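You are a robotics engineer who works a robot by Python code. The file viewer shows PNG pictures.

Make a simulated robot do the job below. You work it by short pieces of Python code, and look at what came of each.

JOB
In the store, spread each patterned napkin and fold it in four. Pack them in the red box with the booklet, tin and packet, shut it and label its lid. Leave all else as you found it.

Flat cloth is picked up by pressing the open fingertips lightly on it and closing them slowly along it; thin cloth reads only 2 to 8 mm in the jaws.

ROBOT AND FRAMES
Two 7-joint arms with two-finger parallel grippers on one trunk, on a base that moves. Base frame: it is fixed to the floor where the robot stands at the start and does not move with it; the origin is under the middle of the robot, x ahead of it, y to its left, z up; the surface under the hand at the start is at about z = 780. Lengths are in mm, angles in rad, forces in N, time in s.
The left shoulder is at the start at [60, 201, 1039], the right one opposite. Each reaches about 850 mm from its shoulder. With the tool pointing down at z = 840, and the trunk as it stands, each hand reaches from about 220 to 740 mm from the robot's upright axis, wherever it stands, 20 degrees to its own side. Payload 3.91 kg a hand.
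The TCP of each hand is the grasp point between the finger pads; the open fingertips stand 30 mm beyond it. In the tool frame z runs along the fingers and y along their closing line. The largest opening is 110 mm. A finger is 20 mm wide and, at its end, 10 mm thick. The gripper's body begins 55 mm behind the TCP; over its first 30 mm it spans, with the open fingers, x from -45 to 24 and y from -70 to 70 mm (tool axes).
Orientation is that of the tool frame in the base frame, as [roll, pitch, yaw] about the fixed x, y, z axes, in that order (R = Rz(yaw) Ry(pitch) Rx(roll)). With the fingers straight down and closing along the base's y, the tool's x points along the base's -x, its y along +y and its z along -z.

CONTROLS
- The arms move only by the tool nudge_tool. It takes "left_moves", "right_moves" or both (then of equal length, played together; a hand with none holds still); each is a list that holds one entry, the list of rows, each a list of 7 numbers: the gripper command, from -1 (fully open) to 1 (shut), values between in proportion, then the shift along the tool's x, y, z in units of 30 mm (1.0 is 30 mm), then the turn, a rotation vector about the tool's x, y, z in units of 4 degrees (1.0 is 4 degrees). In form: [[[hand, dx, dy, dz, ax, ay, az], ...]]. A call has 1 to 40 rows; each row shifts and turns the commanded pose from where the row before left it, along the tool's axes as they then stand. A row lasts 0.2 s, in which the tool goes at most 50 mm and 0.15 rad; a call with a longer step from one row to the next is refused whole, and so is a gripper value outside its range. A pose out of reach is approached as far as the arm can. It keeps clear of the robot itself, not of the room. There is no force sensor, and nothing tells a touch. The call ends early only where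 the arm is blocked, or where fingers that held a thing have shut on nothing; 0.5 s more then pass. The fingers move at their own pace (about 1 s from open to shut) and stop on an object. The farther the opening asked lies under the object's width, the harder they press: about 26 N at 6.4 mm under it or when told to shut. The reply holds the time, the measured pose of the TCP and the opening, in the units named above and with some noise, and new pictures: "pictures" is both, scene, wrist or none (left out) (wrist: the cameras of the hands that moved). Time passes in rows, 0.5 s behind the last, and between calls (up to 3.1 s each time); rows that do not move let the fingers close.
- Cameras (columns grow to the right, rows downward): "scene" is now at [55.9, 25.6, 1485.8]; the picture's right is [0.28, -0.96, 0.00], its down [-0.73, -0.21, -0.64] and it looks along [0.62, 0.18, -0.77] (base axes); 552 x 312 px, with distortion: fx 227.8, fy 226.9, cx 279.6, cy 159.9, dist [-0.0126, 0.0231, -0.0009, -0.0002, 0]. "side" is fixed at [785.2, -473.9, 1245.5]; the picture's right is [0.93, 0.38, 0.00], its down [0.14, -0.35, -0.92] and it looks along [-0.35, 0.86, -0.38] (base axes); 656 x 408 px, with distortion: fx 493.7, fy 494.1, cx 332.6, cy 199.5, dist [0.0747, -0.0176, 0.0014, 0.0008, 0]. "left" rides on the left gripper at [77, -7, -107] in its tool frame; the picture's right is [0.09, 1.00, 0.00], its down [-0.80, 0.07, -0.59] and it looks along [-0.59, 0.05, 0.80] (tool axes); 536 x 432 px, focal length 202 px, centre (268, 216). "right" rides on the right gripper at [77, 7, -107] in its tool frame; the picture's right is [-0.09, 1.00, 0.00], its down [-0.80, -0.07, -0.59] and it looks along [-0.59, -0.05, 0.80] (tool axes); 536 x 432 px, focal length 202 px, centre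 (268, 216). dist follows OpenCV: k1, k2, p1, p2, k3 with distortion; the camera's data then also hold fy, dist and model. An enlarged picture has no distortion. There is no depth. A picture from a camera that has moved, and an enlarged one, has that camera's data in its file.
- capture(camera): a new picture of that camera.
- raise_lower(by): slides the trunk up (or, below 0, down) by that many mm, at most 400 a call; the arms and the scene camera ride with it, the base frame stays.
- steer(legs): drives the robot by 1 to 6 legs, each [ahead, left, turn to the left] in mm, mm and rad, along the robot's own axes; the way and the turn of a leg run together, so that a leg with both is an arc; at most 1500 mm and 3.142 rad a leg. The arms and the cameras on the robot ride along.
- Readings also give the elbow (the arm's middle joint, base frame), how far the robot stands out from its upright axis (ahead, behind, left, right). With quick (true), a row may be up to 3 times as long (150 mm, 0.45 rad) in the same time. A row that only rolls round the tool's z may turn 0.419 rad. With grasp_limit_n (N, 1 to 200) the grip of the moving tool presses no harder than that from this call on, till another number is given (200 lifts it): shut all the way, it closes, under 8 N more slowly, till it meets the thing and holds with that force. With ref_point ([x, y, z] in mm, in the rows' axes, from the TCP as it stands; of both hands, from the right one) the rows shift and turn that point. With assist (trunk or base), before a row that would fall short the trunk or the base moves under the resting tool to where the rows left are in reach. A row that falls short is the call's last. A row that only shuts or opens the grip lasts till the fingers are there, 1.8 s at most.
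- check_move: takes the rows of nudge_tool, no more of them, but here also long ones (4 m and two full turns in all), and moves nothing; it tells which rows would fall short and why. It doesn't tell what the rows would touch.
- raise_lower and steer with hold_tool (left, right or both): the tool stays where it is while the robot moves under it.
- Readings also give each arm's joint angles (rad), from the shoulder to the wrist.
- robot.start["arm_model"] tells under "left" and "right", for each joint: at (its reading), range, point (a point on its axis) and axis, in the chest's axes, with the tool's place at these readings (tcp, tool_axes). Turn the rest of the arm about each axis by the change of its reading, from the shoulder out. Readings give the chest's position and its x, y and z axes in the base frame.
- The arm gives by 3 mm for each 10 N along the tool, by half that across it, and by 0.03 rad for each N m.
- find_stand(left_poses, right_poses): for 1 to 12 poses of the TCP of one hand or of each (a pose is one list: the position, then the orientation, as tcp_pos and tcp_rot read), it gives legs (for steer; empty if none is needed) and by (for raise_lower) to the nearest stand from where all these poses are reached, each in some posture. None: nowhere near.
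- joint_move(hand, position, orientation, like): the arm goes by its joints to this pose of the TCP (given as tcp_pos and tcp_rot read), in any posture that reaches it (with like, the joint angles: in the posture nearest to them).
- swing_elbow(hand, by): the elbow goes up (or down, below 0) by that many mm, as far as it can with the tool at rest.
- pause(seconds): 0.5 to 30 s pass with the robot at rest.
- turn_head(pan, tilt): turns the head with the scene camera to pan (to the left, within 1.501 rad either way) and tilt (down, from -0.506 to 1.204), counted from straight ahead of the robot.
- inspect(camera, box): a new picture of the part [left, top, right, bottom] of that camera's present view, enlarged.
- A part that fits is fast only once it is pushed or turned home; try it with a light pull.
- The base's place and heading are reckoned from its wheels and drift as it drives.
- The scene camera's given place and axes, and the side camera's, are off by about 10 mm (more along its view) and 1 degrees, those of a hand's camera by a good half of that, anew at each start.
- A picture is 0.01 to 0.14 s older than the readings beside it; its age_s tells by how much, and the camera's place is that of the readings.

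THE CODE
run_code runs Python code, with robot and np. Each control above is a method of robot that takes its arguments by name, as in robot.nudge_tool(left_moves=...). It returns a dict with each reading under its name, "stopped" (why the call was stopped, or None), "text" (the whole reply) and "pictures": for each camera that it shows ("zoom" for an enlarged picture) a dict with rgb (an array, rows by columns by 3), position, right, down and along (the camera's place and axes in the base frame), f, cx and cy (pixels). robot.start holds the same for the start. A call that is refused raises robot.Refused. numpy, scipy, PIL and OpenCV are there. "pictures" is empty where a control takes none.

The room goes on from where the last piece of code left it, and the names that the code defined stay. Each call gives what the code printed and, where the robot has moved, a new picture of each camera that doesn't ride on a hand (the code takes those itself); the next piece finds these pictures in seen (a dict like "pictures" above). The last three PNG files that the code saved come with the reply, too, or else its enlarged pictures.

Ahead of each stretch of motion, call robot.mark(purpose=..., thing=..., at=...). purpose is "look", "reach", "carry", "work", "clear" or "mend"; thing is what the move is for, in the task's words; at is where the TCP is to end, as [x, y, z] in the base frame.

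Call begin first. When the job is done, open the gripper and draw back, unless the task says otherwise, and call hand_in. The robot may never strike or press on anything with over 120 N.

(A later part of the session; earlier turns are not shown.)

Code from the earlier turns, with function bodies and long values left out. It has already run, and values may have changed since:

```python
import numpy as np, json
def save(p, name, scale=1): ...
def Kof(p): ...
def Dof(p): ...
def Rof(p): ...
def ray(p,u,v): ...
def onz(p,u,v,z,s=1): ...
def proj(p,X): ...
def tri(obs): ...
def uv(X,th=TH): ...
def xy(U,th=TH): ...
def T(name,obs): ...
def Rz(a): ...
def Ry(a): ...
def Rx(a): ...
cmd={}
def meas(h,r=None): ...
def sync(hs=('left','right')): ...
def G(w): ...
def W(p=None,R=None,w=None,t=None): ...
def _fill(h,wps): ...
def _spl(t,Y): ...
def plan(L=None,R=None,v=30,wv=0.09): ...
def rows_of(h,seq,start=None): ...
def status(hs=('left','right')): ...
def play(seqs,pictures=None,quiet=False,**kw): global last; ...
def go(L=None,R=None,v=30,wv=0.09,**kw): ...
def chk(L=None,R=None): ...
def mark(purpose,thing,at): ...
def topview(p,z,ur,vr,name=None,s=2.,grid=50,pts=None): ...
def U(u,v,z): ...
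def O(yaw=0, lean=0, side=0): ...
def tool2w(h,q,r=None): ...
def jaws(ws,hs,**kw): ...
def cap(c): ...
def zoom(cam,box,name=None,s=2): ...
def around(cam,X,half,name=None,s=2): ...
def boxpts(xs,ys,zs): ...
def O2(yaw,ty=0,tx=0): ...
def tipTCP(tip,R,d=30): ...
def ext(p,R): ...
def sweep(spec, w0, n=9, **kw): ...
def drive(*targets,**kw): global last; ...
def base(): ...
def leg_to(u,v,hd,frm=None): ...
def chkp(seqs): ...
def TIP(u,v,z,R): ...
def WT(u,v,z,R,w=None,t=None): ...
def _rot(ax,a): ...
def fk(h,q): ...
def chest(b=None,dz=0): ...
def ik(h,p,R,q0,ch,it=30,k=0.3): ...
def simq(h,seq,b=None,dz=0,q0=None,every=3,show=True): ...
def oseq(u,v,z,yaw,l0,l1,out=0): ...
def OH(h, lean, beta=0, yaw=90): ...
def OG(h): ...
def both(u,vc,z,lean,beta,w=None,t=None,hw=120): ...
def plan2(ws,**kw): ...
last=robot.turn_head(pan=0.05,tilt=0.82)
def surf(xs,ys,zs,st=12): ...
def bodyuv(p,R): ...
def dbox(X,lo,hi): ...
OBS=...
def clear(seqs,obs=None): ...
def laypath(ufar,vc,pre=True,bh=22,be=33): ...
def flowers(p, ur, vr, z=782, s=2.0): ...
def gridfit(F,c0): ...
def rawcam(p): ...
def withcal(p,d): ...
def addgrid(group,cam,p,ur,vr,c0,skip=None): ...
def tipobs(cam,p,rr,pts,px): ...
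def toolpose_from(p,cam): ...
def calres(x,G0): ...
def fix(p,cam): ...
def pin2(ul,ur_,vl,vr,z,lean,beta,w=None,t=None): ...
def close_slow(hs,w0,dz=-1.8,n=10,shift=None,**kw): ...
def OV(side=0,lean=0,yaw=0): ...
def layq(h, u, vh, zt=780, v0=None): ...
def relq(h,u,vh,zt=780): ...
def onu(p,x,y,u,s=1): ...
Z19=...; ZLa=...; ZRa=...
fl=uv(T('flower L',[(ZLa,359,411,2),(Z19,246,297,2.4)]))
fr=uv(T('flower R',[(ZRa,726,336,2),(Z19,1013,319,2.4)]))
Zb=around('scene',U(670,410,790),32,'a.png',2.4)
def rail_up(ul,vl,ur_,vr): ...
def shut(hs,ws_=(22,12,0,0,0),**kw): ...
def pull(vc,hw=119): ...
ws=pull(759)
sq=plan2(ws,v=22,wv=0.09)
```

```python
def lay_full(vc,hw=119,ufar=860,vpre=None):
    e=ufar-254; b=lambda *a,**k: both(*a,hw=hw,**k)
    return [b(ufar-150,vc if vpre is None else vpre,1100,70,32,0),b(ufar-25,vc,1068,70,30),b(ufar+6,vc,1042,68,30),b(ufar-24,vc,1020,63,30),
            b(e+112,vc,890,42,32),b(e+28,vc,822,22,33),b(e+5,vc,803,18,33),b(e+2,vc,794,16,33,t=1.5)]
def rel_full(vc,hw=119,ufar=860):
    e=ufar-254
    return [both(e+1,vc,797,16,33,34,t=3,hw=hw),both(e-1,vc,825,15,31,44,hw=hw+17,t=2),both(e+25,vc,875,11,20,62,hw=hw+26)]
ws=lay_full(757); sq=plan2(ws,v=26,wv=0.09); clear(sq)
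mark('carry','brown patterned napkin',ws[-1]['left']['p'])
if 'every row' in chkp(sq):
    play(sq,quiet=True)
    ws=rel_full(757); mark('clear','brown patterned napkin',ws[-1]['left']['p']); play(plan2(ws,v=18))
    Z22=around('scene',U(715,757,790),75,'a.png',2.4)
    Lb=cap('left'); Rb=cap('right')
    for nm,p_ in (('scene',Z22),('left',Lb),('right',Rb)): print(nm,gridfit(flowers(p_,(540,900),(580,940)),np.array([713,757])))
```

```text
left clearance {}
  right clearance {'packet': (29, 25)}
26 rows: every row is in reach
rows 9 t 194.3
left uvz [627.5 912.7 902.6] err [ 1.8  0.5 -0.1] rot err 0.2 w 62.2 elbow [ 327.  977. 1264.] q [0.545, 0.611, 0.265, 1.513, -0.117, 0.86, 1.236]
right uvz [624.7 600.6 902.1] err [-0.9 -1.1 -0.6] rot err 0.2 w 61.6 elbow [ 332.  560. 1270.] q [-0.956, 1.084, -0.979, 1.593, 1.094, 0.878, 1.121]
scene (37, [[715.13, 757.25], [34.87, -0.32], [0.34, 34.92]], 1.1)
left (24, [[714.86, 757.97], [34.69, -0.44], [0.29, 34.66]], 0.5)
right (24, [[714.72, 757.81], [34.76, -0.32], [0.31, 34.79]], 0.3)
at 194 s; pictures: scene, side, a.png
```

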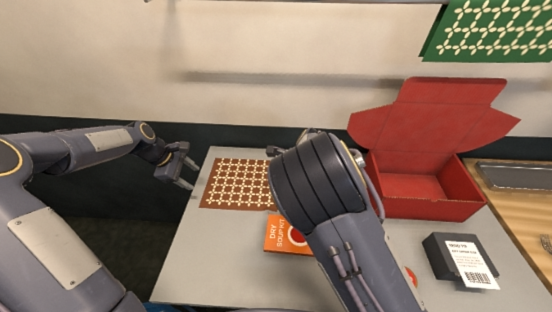

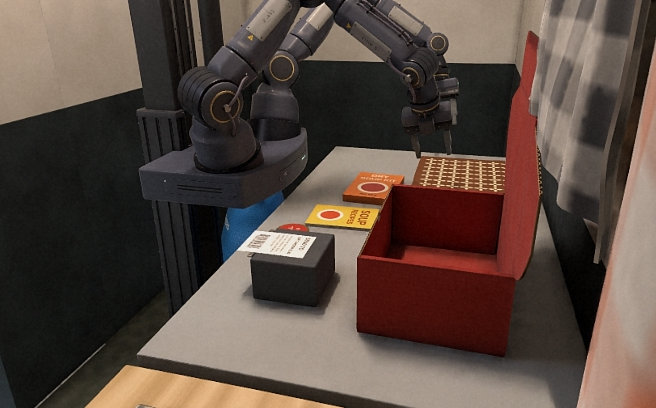

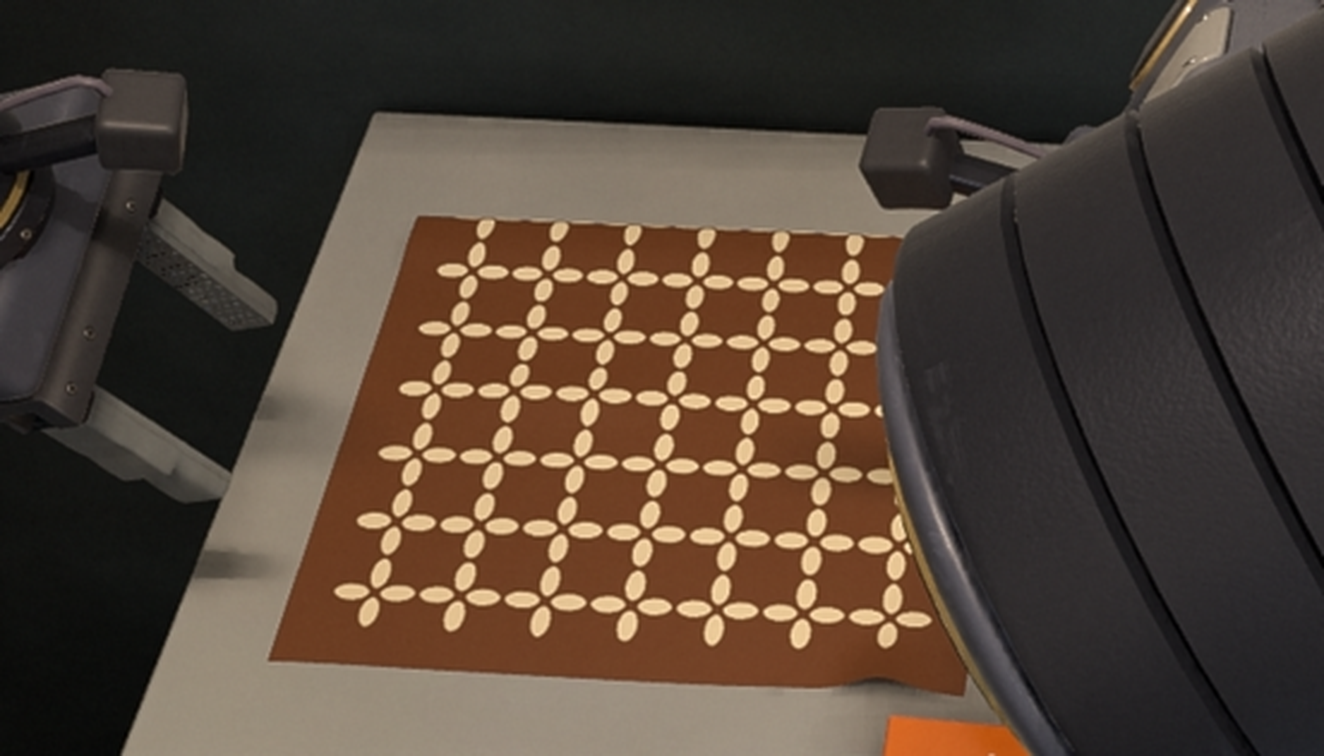

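```python
status()
import inspect as _i
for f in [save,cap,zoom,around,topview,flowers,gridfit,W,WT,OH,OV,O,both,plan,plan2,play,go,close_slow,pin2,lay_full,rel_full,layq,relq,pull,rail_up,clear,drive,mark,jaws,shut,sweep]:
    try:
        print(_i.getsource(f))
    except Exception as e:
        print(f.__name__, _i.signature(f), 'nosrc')
```

```text
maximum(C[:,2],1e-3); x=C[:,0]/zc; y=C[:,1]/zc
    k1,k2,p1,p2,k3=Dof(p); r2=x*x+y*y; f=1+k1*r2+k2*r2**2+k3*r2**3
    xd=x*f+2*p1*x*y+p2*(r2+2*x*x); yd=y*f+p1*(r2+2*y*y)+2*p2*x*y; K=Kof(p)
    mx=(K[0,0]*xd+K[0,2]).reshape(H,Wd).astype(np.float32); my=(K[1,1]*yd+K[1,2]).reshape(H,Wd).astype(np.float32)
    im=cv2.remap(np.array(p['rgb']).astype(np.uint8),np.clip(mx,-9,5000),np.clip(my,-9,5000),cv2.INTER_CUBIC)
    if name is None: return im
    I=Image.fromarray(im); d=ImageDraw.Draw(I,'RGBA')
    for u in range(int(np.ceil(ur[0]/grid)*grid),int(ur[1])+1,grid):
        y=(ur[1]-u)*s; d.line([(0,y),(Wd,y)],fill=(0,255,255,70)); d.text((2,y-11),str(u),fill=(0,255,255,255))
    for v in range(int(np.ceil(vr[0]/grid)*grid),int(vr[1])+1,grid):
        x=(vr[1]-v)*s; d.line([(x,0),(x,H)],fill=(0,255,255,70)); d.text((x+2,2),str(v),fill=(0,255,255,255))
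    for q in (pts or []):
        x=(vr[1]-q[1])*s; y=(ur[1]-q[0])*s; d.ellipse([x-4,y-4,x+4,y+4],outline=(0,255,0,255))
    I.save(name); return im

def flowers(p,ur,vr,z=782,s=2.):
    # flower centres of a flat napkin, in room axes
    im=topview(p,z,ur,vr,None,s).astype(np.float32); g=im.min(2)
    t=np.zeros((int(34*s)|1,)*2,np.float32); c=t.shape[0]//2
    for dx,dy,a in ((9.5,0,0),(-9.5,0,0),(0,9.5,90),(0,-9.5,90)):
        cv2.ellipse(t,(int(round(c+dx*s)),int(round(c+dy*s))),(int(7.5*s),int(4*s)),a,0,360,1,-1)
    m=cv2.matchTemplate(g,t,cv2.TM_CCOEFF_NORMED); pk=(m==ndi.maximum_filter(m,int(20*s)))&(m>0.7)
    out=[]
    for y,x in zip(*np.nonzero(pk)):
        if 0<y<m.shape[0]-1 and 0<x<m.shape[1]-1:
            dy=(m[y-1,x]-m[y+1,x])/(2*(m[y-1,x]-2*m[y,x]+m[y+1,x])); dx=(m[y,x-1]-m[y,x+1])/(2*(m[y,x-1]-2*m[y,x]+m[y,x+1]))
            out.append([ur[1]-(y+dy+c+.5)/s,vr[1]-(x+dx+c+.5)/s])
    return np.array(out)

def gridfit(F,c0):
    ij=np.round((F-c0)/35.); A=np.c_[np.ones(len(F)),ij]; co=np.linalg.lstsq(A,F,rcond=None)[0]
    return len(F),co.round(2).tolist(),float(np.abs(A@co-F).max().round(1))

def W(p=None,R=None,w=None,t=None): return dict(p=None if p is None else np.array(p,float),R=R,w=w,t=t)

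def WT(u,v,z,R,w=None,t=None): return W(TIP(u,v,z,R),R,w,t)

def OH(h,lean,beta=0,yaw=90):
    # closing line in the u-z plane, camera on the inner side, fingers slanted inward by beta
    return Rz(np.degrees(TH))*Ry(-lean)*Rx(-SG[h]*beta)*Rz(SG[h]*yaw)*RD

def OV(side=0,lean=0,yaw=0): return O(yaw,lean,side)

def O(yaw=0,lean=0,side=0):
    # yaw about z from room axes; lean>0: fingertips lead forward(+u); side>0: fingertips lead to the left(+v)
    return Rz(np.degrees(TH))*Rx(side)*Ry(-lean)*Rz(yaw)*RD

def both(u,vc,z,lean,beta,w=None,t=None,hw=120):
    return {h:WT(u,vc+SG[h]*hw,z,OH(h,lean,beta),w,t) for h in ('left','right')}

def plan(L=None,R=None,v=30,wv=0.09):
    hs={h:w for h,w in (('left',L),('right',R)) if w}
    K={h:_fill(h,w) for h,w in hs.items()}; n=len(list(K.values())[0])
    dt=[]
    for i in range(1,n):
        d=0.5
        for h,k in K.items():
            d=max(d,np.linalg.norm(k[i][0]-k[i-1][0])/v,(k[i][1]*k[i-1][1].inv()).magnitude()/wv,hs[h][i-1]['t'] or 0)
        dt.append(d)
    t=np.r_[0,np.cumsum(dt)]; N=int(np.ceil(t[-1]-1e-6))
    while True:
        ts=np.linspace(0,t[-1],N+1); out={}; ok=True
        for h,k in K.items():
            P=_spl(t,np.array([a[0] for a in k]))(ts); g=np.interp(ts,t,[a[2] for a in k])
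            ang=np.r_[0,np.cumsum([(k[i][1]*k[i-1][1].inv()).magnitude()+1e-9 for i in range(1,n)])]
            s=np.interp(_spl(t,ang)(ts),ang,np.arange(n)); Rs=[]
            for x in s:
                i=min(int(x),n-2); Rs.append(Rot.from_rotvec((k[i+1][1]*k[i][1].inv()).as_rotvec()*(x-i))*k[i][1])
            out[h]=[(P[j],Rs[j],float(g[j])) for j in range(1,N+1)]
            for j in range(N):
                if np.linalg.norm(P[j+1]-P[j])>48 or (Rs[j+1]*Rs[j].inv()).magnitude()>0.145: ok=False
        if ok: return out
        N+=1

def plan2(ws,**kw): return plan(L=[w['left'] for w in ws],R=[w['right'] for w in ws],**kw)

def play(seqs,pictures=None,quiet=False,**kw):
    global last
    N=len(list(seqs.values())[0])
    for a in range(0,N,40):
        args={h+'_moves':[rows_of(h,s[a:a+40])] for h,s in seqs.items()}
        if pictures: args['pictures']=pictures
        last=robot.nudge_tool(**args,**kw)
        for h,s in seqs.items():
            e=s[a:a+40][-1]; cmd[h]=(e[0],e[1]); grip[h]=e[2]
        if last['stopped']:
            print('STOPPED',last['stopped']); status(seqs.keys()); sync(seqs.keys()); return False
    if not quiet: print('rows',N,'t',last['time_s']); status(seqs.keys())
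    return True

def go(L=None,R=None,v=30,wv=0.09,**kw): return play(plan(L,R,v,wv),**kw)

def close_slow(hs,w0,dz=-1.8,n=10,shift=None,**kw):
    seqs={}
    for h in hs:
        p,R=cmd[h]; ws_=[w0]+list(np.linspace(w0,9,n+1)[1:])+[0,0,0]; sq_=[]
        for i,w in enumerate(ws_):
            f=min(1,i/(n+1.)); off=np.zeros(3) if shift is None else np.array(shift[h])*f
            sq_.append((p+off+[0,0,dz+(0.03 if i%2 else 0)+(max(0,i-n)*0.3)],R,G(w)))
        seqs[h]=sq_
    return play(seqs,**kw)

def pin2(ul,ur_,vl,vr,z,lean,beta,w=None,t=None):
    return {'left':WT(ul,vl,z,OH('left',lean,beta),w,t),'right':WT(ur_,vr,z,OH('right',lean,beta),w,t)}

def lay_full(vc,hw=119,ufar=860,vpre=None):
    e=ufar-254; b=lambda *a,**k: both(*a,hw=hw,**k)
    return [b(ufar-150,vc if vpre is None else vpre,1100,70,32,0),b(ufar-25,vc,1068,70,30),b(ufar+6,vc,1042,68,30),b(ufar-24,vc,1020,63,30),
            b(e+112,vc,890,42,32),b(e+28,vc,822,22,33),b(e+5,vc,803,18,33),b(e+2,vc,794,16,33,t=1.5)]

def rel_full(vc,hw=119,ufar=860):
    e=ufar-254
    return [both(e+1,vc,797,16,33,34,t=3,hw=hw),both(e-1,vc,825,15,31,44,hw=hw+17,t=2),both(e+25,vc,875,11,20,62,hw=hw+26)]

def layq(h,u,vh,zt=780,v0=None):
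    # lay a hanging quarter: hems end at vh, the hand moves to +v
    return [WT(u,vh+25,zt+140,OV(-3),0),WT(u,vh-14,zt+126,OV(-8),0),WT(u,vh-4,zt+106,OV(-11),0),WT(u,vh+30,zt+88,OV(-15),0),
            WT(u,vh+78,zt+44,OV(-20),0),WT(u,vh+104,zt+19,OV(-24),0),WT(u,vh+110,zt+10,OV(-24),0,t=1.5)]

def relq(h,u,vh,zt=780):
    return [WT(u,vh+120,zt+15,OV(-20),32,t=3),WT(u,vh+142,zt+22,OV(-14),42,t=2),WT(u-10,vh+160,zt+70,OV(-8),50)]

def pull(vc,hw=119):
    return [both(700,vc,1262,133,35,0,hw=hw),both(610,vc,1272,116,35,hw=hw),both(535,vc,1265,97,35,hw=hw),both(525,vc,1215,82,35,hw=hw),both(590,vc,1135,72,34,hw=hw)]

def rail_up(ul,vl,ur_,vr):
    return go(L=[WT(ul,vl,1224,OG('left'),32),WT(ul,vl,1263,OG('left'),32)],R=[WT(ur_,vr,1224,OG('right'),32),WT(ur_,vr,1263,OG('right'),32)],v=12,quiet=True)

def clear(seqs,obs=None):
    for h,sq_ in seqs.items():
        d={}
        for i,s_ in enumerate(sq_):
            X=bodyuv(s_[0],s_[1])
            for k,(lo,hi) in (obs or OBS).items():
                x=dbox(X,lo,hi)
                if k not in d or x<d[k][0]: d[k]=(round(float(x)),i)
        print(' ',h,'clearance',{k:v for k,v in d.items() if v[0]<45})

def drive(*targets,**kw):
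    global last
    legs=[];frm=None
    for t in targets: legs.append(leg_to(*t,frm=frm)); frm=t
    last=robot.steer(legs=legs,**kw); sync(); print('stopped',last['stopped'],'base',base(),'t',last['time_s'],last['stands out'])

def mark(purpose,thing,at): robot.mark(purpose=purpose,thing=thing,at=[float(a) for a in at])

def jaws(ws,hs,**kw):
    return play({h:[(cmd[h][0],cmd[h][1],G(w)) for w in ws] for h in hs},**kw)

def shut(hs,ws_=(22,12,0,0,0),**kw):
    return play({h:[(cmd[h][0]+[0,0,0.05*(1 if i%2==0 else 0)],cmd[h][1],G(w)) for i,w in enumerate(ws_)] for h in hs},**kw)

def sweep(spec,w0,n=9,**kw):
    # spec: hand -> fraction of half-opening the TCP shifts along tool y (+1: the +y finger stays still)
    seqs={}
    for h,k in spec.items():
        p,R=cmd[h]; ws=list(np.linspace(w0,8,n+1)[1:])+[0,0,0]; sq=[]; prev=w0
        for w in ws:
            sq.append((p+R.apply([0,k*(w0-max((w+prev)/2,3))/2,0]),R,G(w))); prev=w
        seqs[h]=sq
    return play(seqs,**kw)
at 194 s; pictures: none, as the robot has not moved
```

```python
status()
print(OBS)
ps=cap('scene'); pl=cap('left'); pr=cap('right')
save(ps,'s.png',2); save(pl,'l.png',2); save(pr,'r.png',2)
```

```text
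left uvz [627.5 912.7 902.6] err [ 1.8  0.5 -0.1] rot err 0.2 w 62.2 elbow [ 327.  977. 1264.] q [0.545, 0.611, 0.265, 1.513, -0.117, 0.86, 1.236]
right uvz [624.7 600.6 902.1] err [-0.9 -1.1 -0.6] rot err 0.2 w 61.6 elbow [ 332.  560. 1270.] q [-0.956, 1.084, -0.979, 1.593, 1.094, 0.878, 1.121]
(p, z, ur, vr, name=None, s=2.0, grid=50, pts=None)
{'table': ([285, -130, 700], [895, 952, 780]), 'wall': ([912, -999, 0], [999, 2000, 2000]), 'packet': ([422, 470, 780], [556, 652, 802]), 'box': ([572, -2, 780], [778, 303, 913]), 'lid': ([772, -2, 913], [782, 303, 1190]), 'wingL': ([772, 303, 935], [782, 402, 1110]), 'brown': ([745, 610, 1237], [776, 900, 1385]), 'green': ([742, -5, 1237], [774, 282, 1385]), 'rod': ([748, -130, 1350], [772, 930, 1380])}
at 194 s; pictures: s.png, l.png, r.png
```

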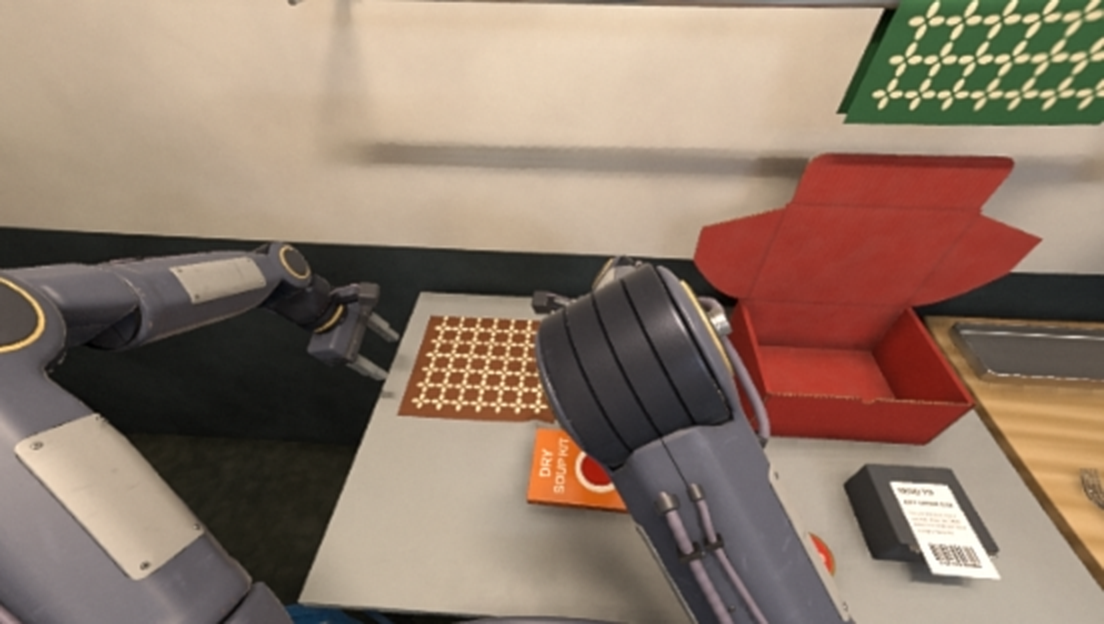

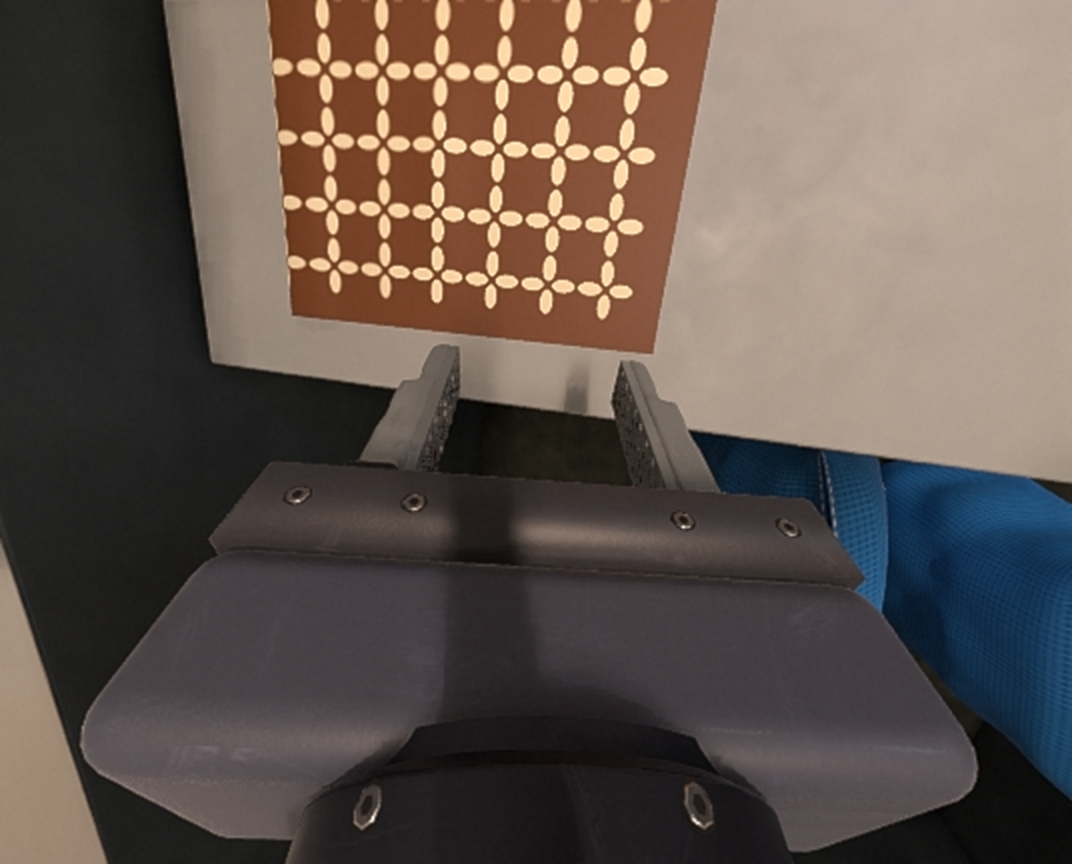

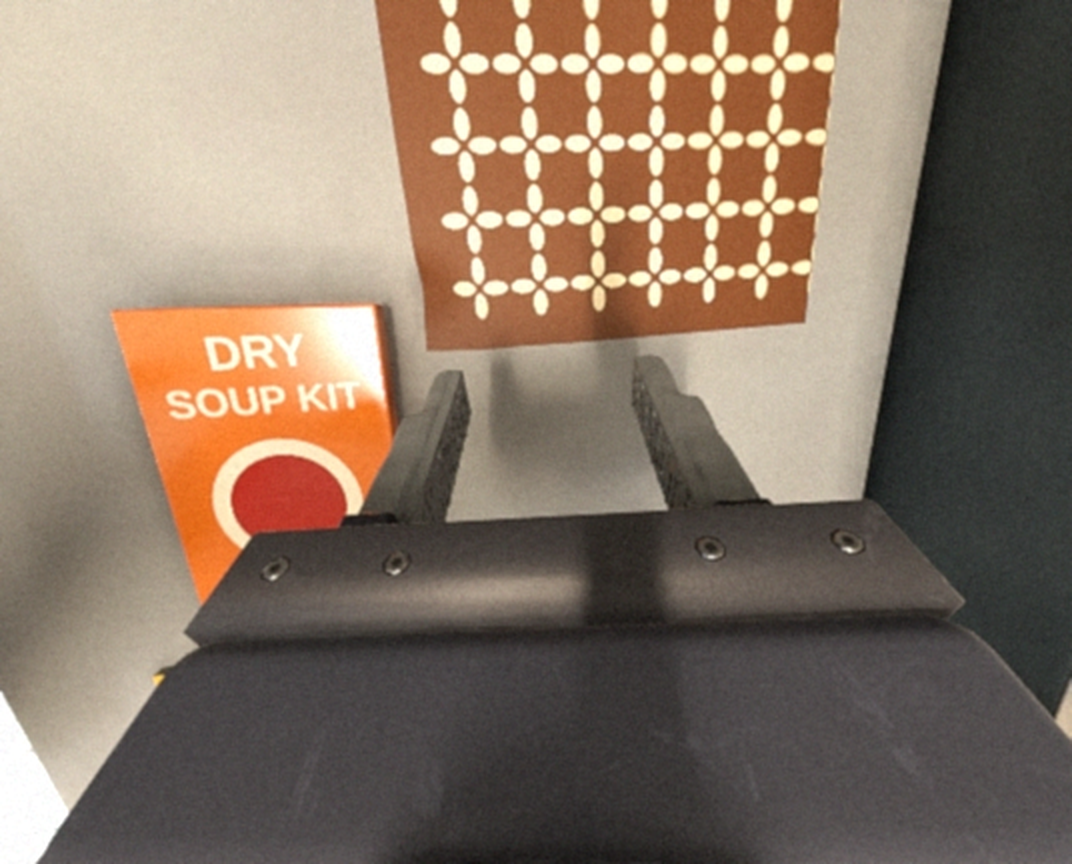

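```python
z1=around('left',U(820,850,782),45,'z1.png',2)
z2=around('right',U(590,640,782),45,'z2.png',2)
z3=around('side',U(715,757,782),70,'z3.png',2)
```

```text
at 194 s; pictures: z1.png, z2.png, z3.png
```

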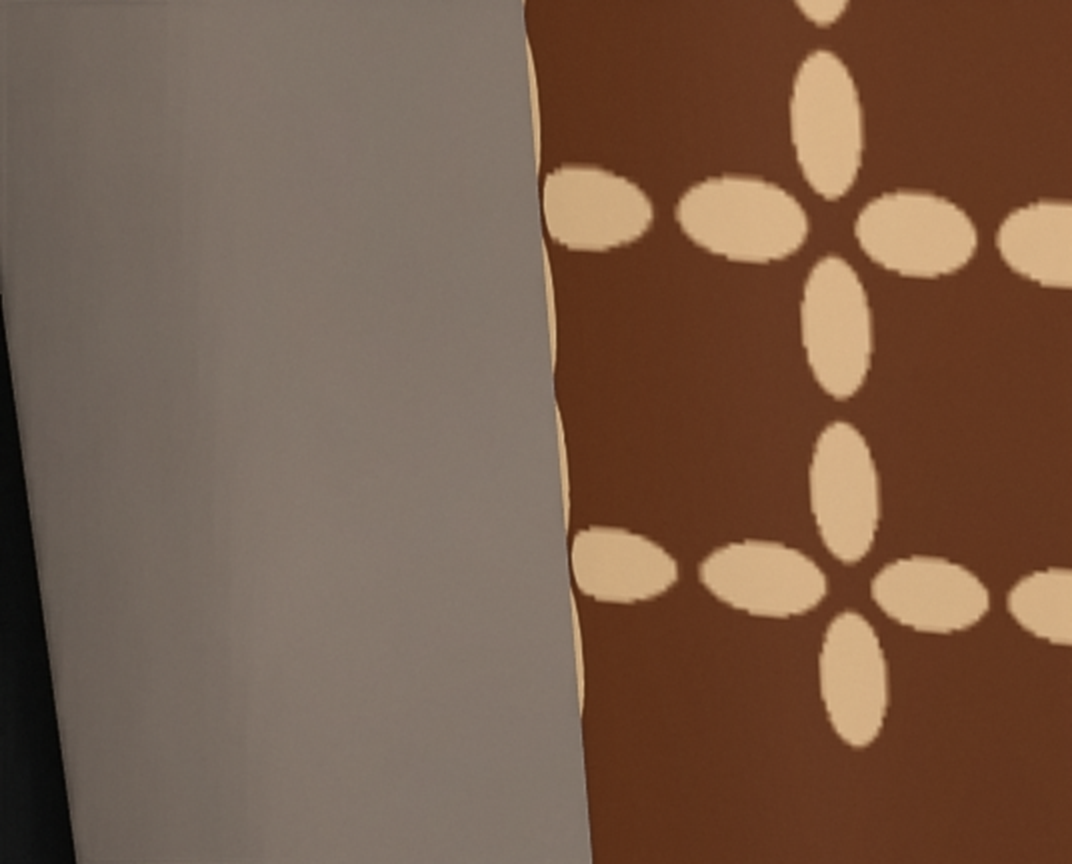

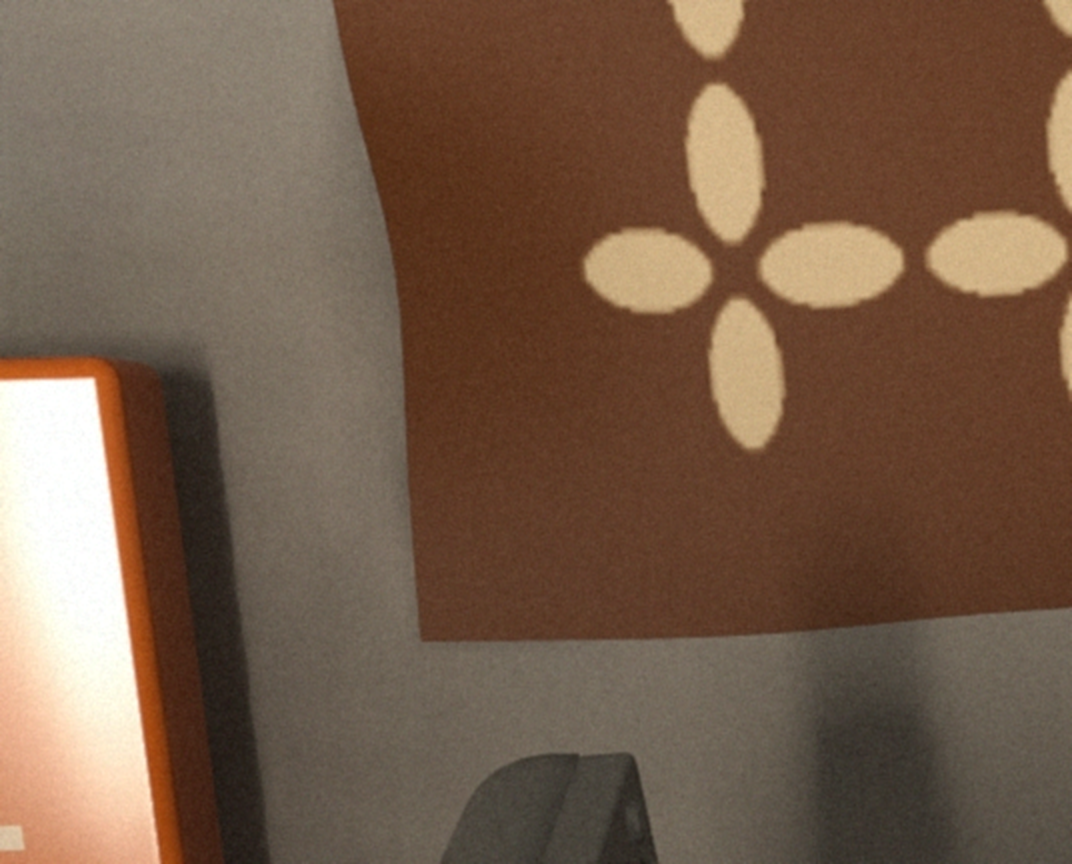

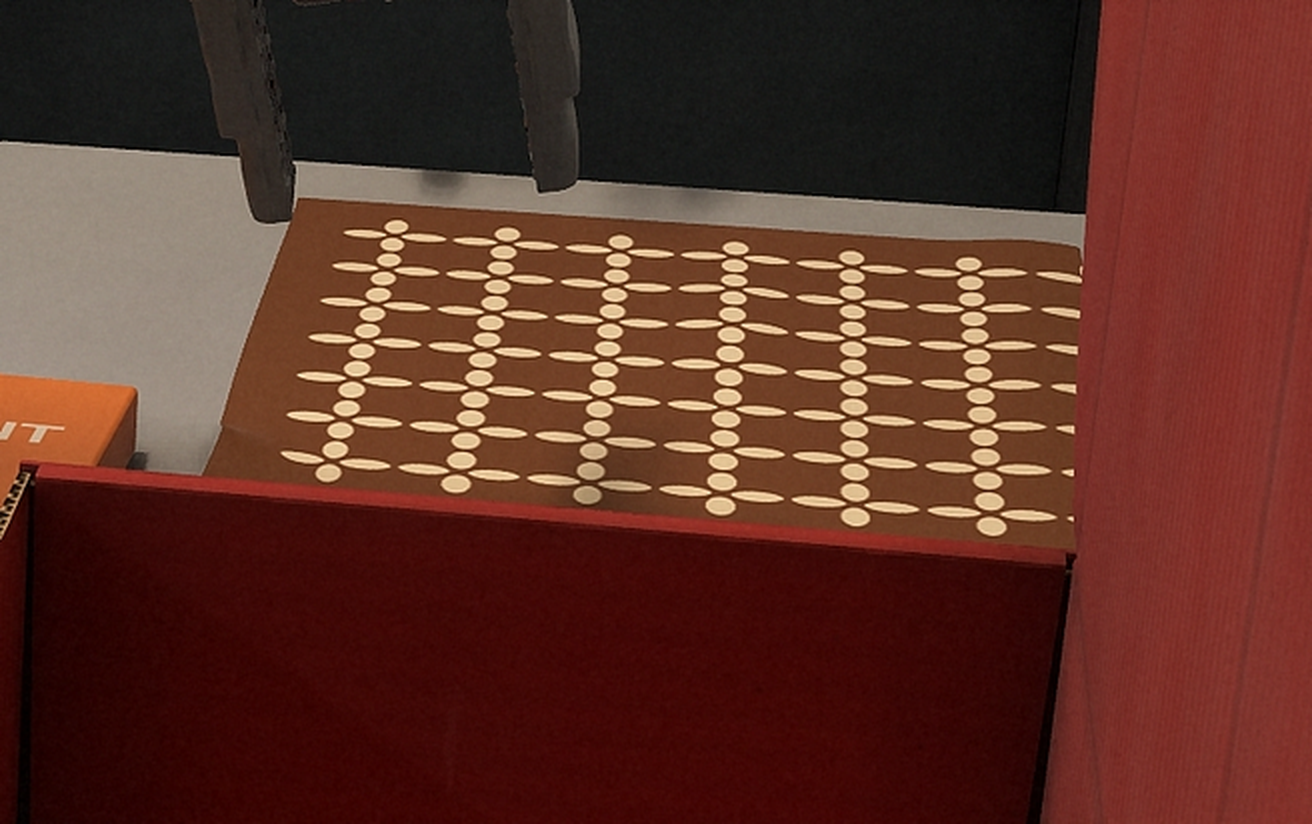

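```python
Fl=flowers(pl,(560,860),(700,930)); Fr=flowers(pr,(560,860),(590,820))
print(gridfit(Fl,np.array([715,757.6]))); print(gridfit(Fr,np.array([715,757.6])))
topview(pl,781.5,(540,700),(800,940),'t1.png',5,20); topview(pr,781.5,(520,680),(590,730),'t2.png',5,20)
vc=757.6
def pinB(u,z,lean,beta,w=None,t=None,hw=125,vc=757.6): return both(u,vc,z,lean,beta,w,t,hw)
ws=[pinB(610,840,3,6,54),pinB(610,803,0,2,54),pinB(610,781,0,0,54),
    pinB(630,830,5,2,0),pinB(720,920,22,6),pinB(825,1020,40,10),pinB(872,1062,46,12),
    pinB(845,1030,42,11),pinB(740,925,18,8),pinB(650,835,-15,6),pinB(612,798,-34,6),pinB(600,790,-38,6)]
sq=plan2(ws,v=60,wv=0.14); print(len(sq['left']))
chkp(sq); clear(sq)
```

```text
(24, [[714.86, 757.97], [34.69, -0.44], [0.29, 34.66]], 0.5)
(24, [[714.72, 757.81], [34.76, -0.32], [0.31, 34.78]], 0.3)
28
28 rows: every row is in reach
  left clearance {'table': (32, 27), 'brown': (4, 12)}
  right clearance {'table': (32, 27), 'brown': (2, 12)}
at 194 s; pictures: scene, side, t1.png, t2.png
```

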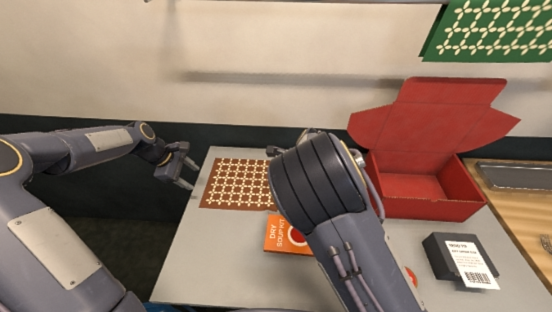

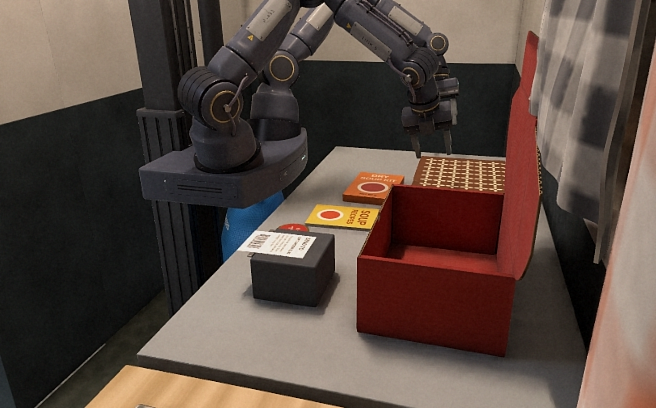

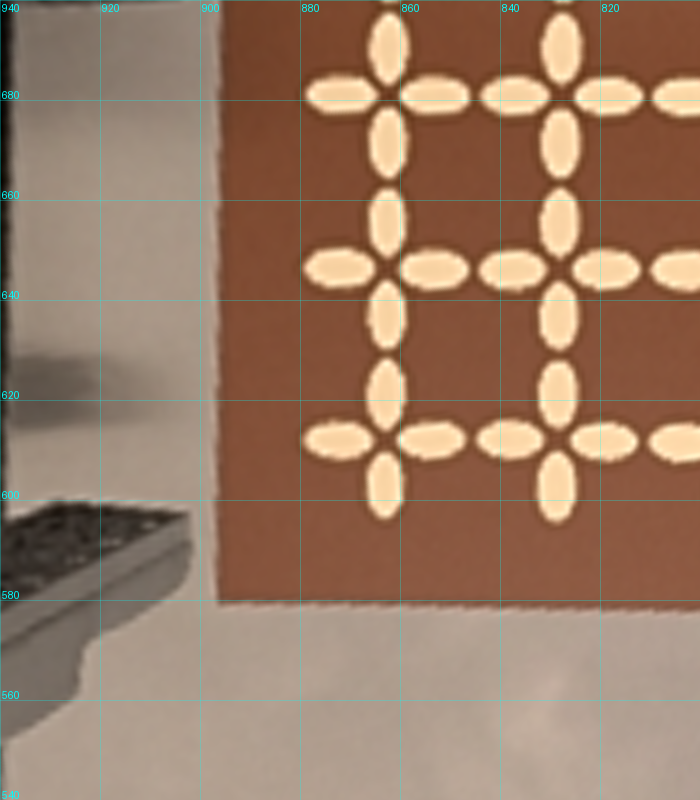

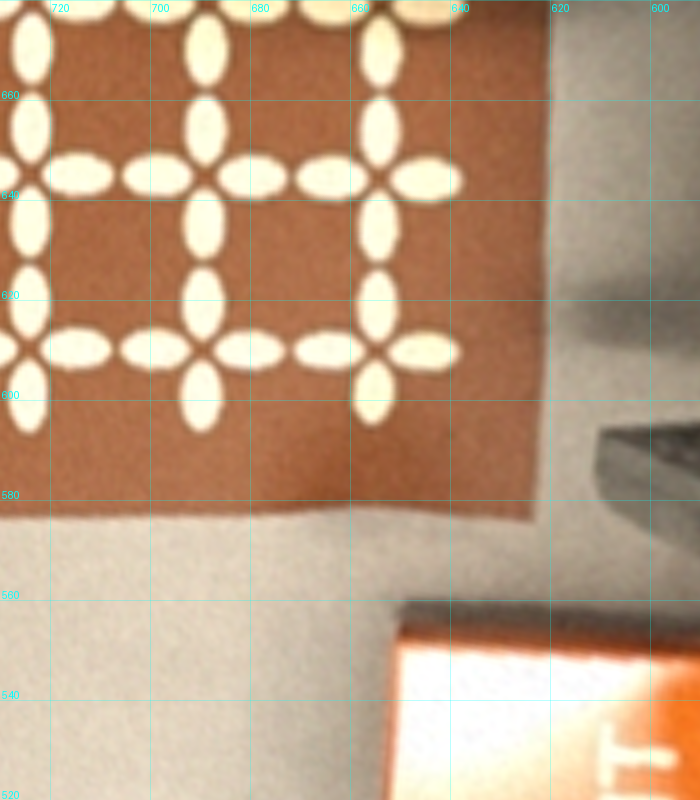

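```python
OBS.pop('brown',None)
mark('mend','brown patterned napkin',TIP(614,883,781,OH('left',0,0)))
ws=[pin2(616,614,888,630,838,3,6,54),pin2(614,612,883,635,802,0,1,54),pin2(614,612,883,635,781,0,0,54,t=3)]
sq=plan2(ws,v=22); clear(sq); play(sq)
close_slow(['left','right'],54,n=9)
a=cap('left'); b=cap('right'); save(a,'l.png',2); save(b,'r.png',2)
z3=around('side',U(640,700,810),70,'z3.png',2)
```

```text
left clearance {}
  right clearance {}
rows 8 t 196.2
left uvz [615.5 882.7 811. ] err [ 1.5 -0.3  0. ] rot err 0.2 w 54.3 elbow [ 400.  909. 1244.] q [0.178, 0.805, -0.049, 1.553, -0.45, 0.759, 1.689]
right uvz [611.5 633.4 811.4] err [-0.5 -1.6  0.4] rot err 0.3 w 53.8 elbow [ 338.  638. 1173.] q [-1.007, 1.456, -1.037, 1.318, 0.908, 1.049, 1.546]
rows 13 t 205.6
left uvz [615.7 883.2 811. ] err [1.7 0.2 0.9] rot err 0.2 w 0.0 elbow [ 400.  908. 1244.] q [0.175, 0.805, -0.054, 1.557, -0.45, 0.752, 1.691]
right uvz [611.9 634.1 811.4] err [-0.1 -0.9  1.3] rot err 0.4 w 0.0 elbow [ 338.  638. 1172.] q [-1.009, 1.456, -1.037, 1.318, 0.906, 1.044, 1.55]
at 206 s; pictures: scene, side, l.png, r.png, z3.png
```

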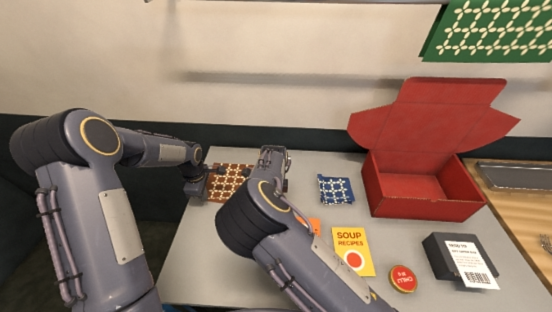

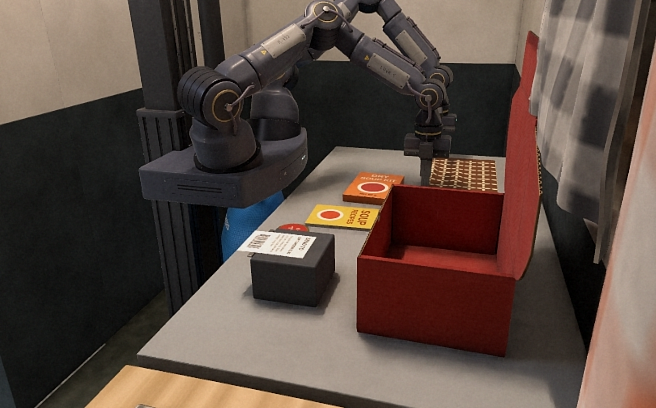

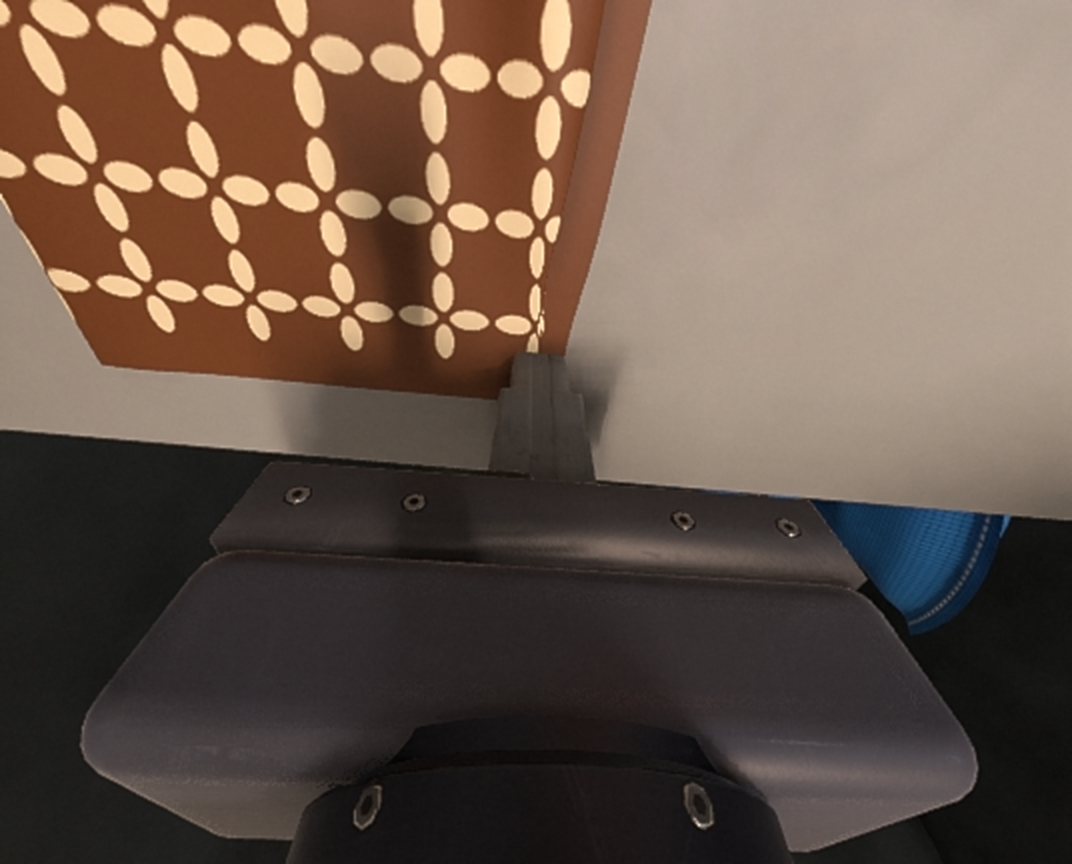

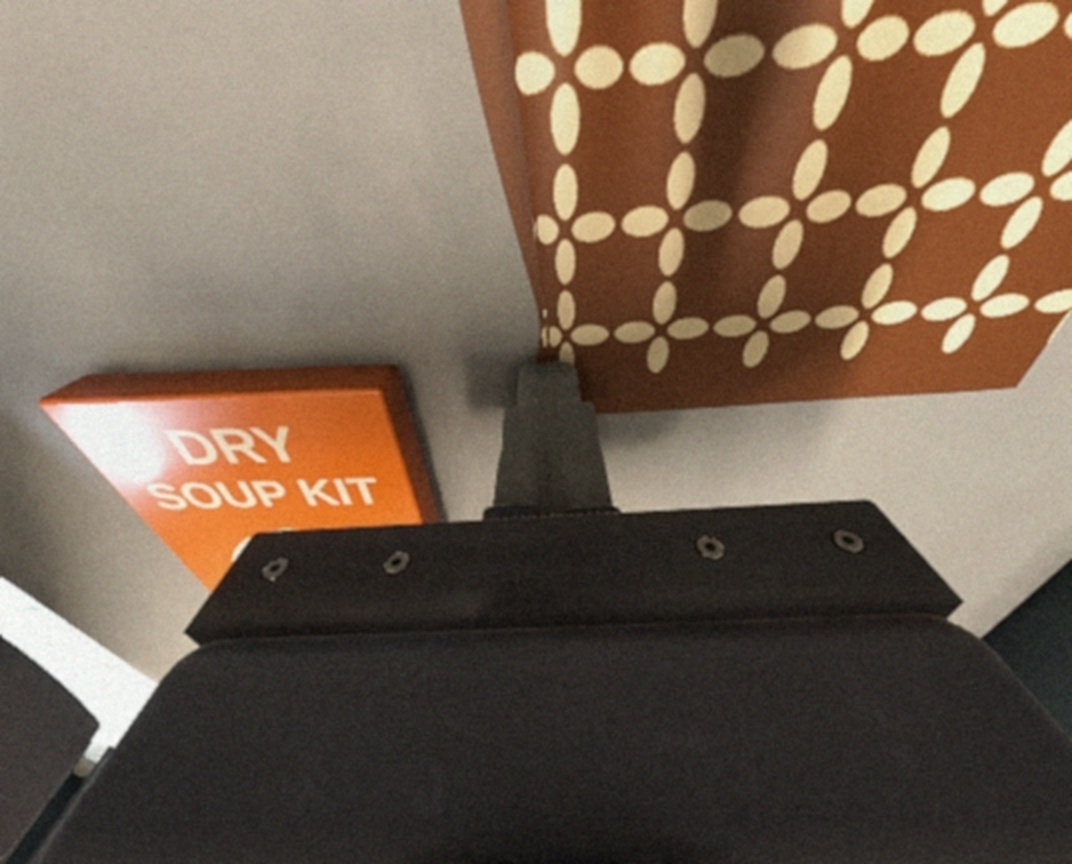

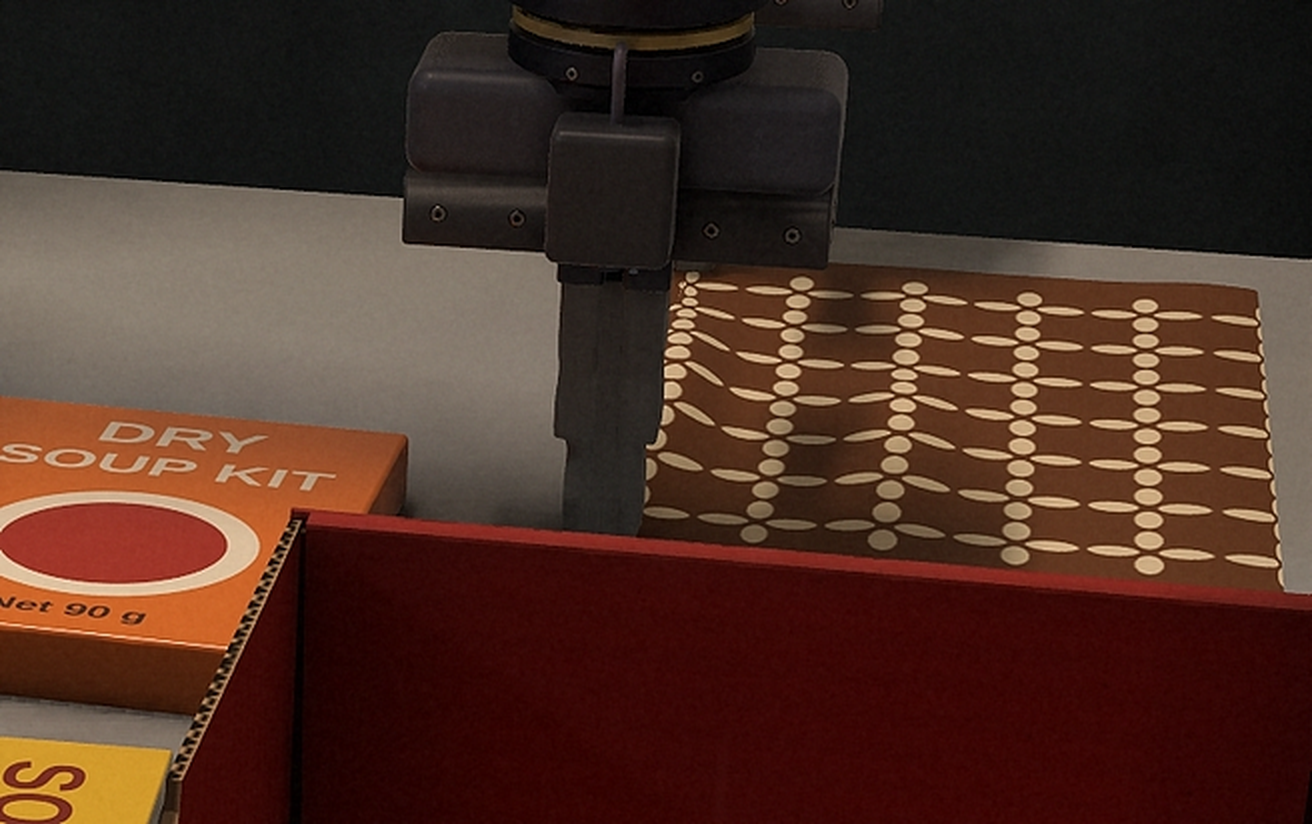

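```python
z1=zoom('left',[228,130,318,202],'z1.png',2)
z2=zoom('right',[228,135,318,207],'z2.png',2)
print(last['text'][:1500])
```

```text
time_s: 205.6
left_tcp_pos: [511.8, 947.2, 811.0]
left_tcp_rot: [-3.138, -0.002, -1.456]
left_grip_width: 0.0
left_joint angles: [0.175, 0.805, -0.054, 1.557, -0.45, 0.752, 1.691]
left_elbow: [295.0, 947.0, 1244.0]
right_tcp_pos: [536.2, 699.3, 811.4]
right_tcp_rot: [3.136, -0.002, 1.681]
right_grip_width: 0.0
right_joint angles: [-1.009, 1.456, -1.037, 1.318, 0.906, 1.044, 1.55]
right_elbow: [264.1, 672.0, 1172.0]
left joints allow a turn about the tool's z of: [5.061, -2.094]
right joints allow a turn about the tool's z of: [1.571, -5.585]
trunk travel left (down, up): [-483.0, 107.0]
robot x, y, heading: [29.8, 596.0, 0.113]
stands out: [570.0, 290.0, 390.0, 300.0]
chest position: [33.7, 596.0, 1038.1]
chest axes: [[0.994, 0.109, -0.0019], [-0.109, 0.994, -0.0012], [0.0018, 0.0014, 1.0]]
head pan, tilt: [0.051, 0.819]
at 206 s; pictures: z1.png, z2.png
```

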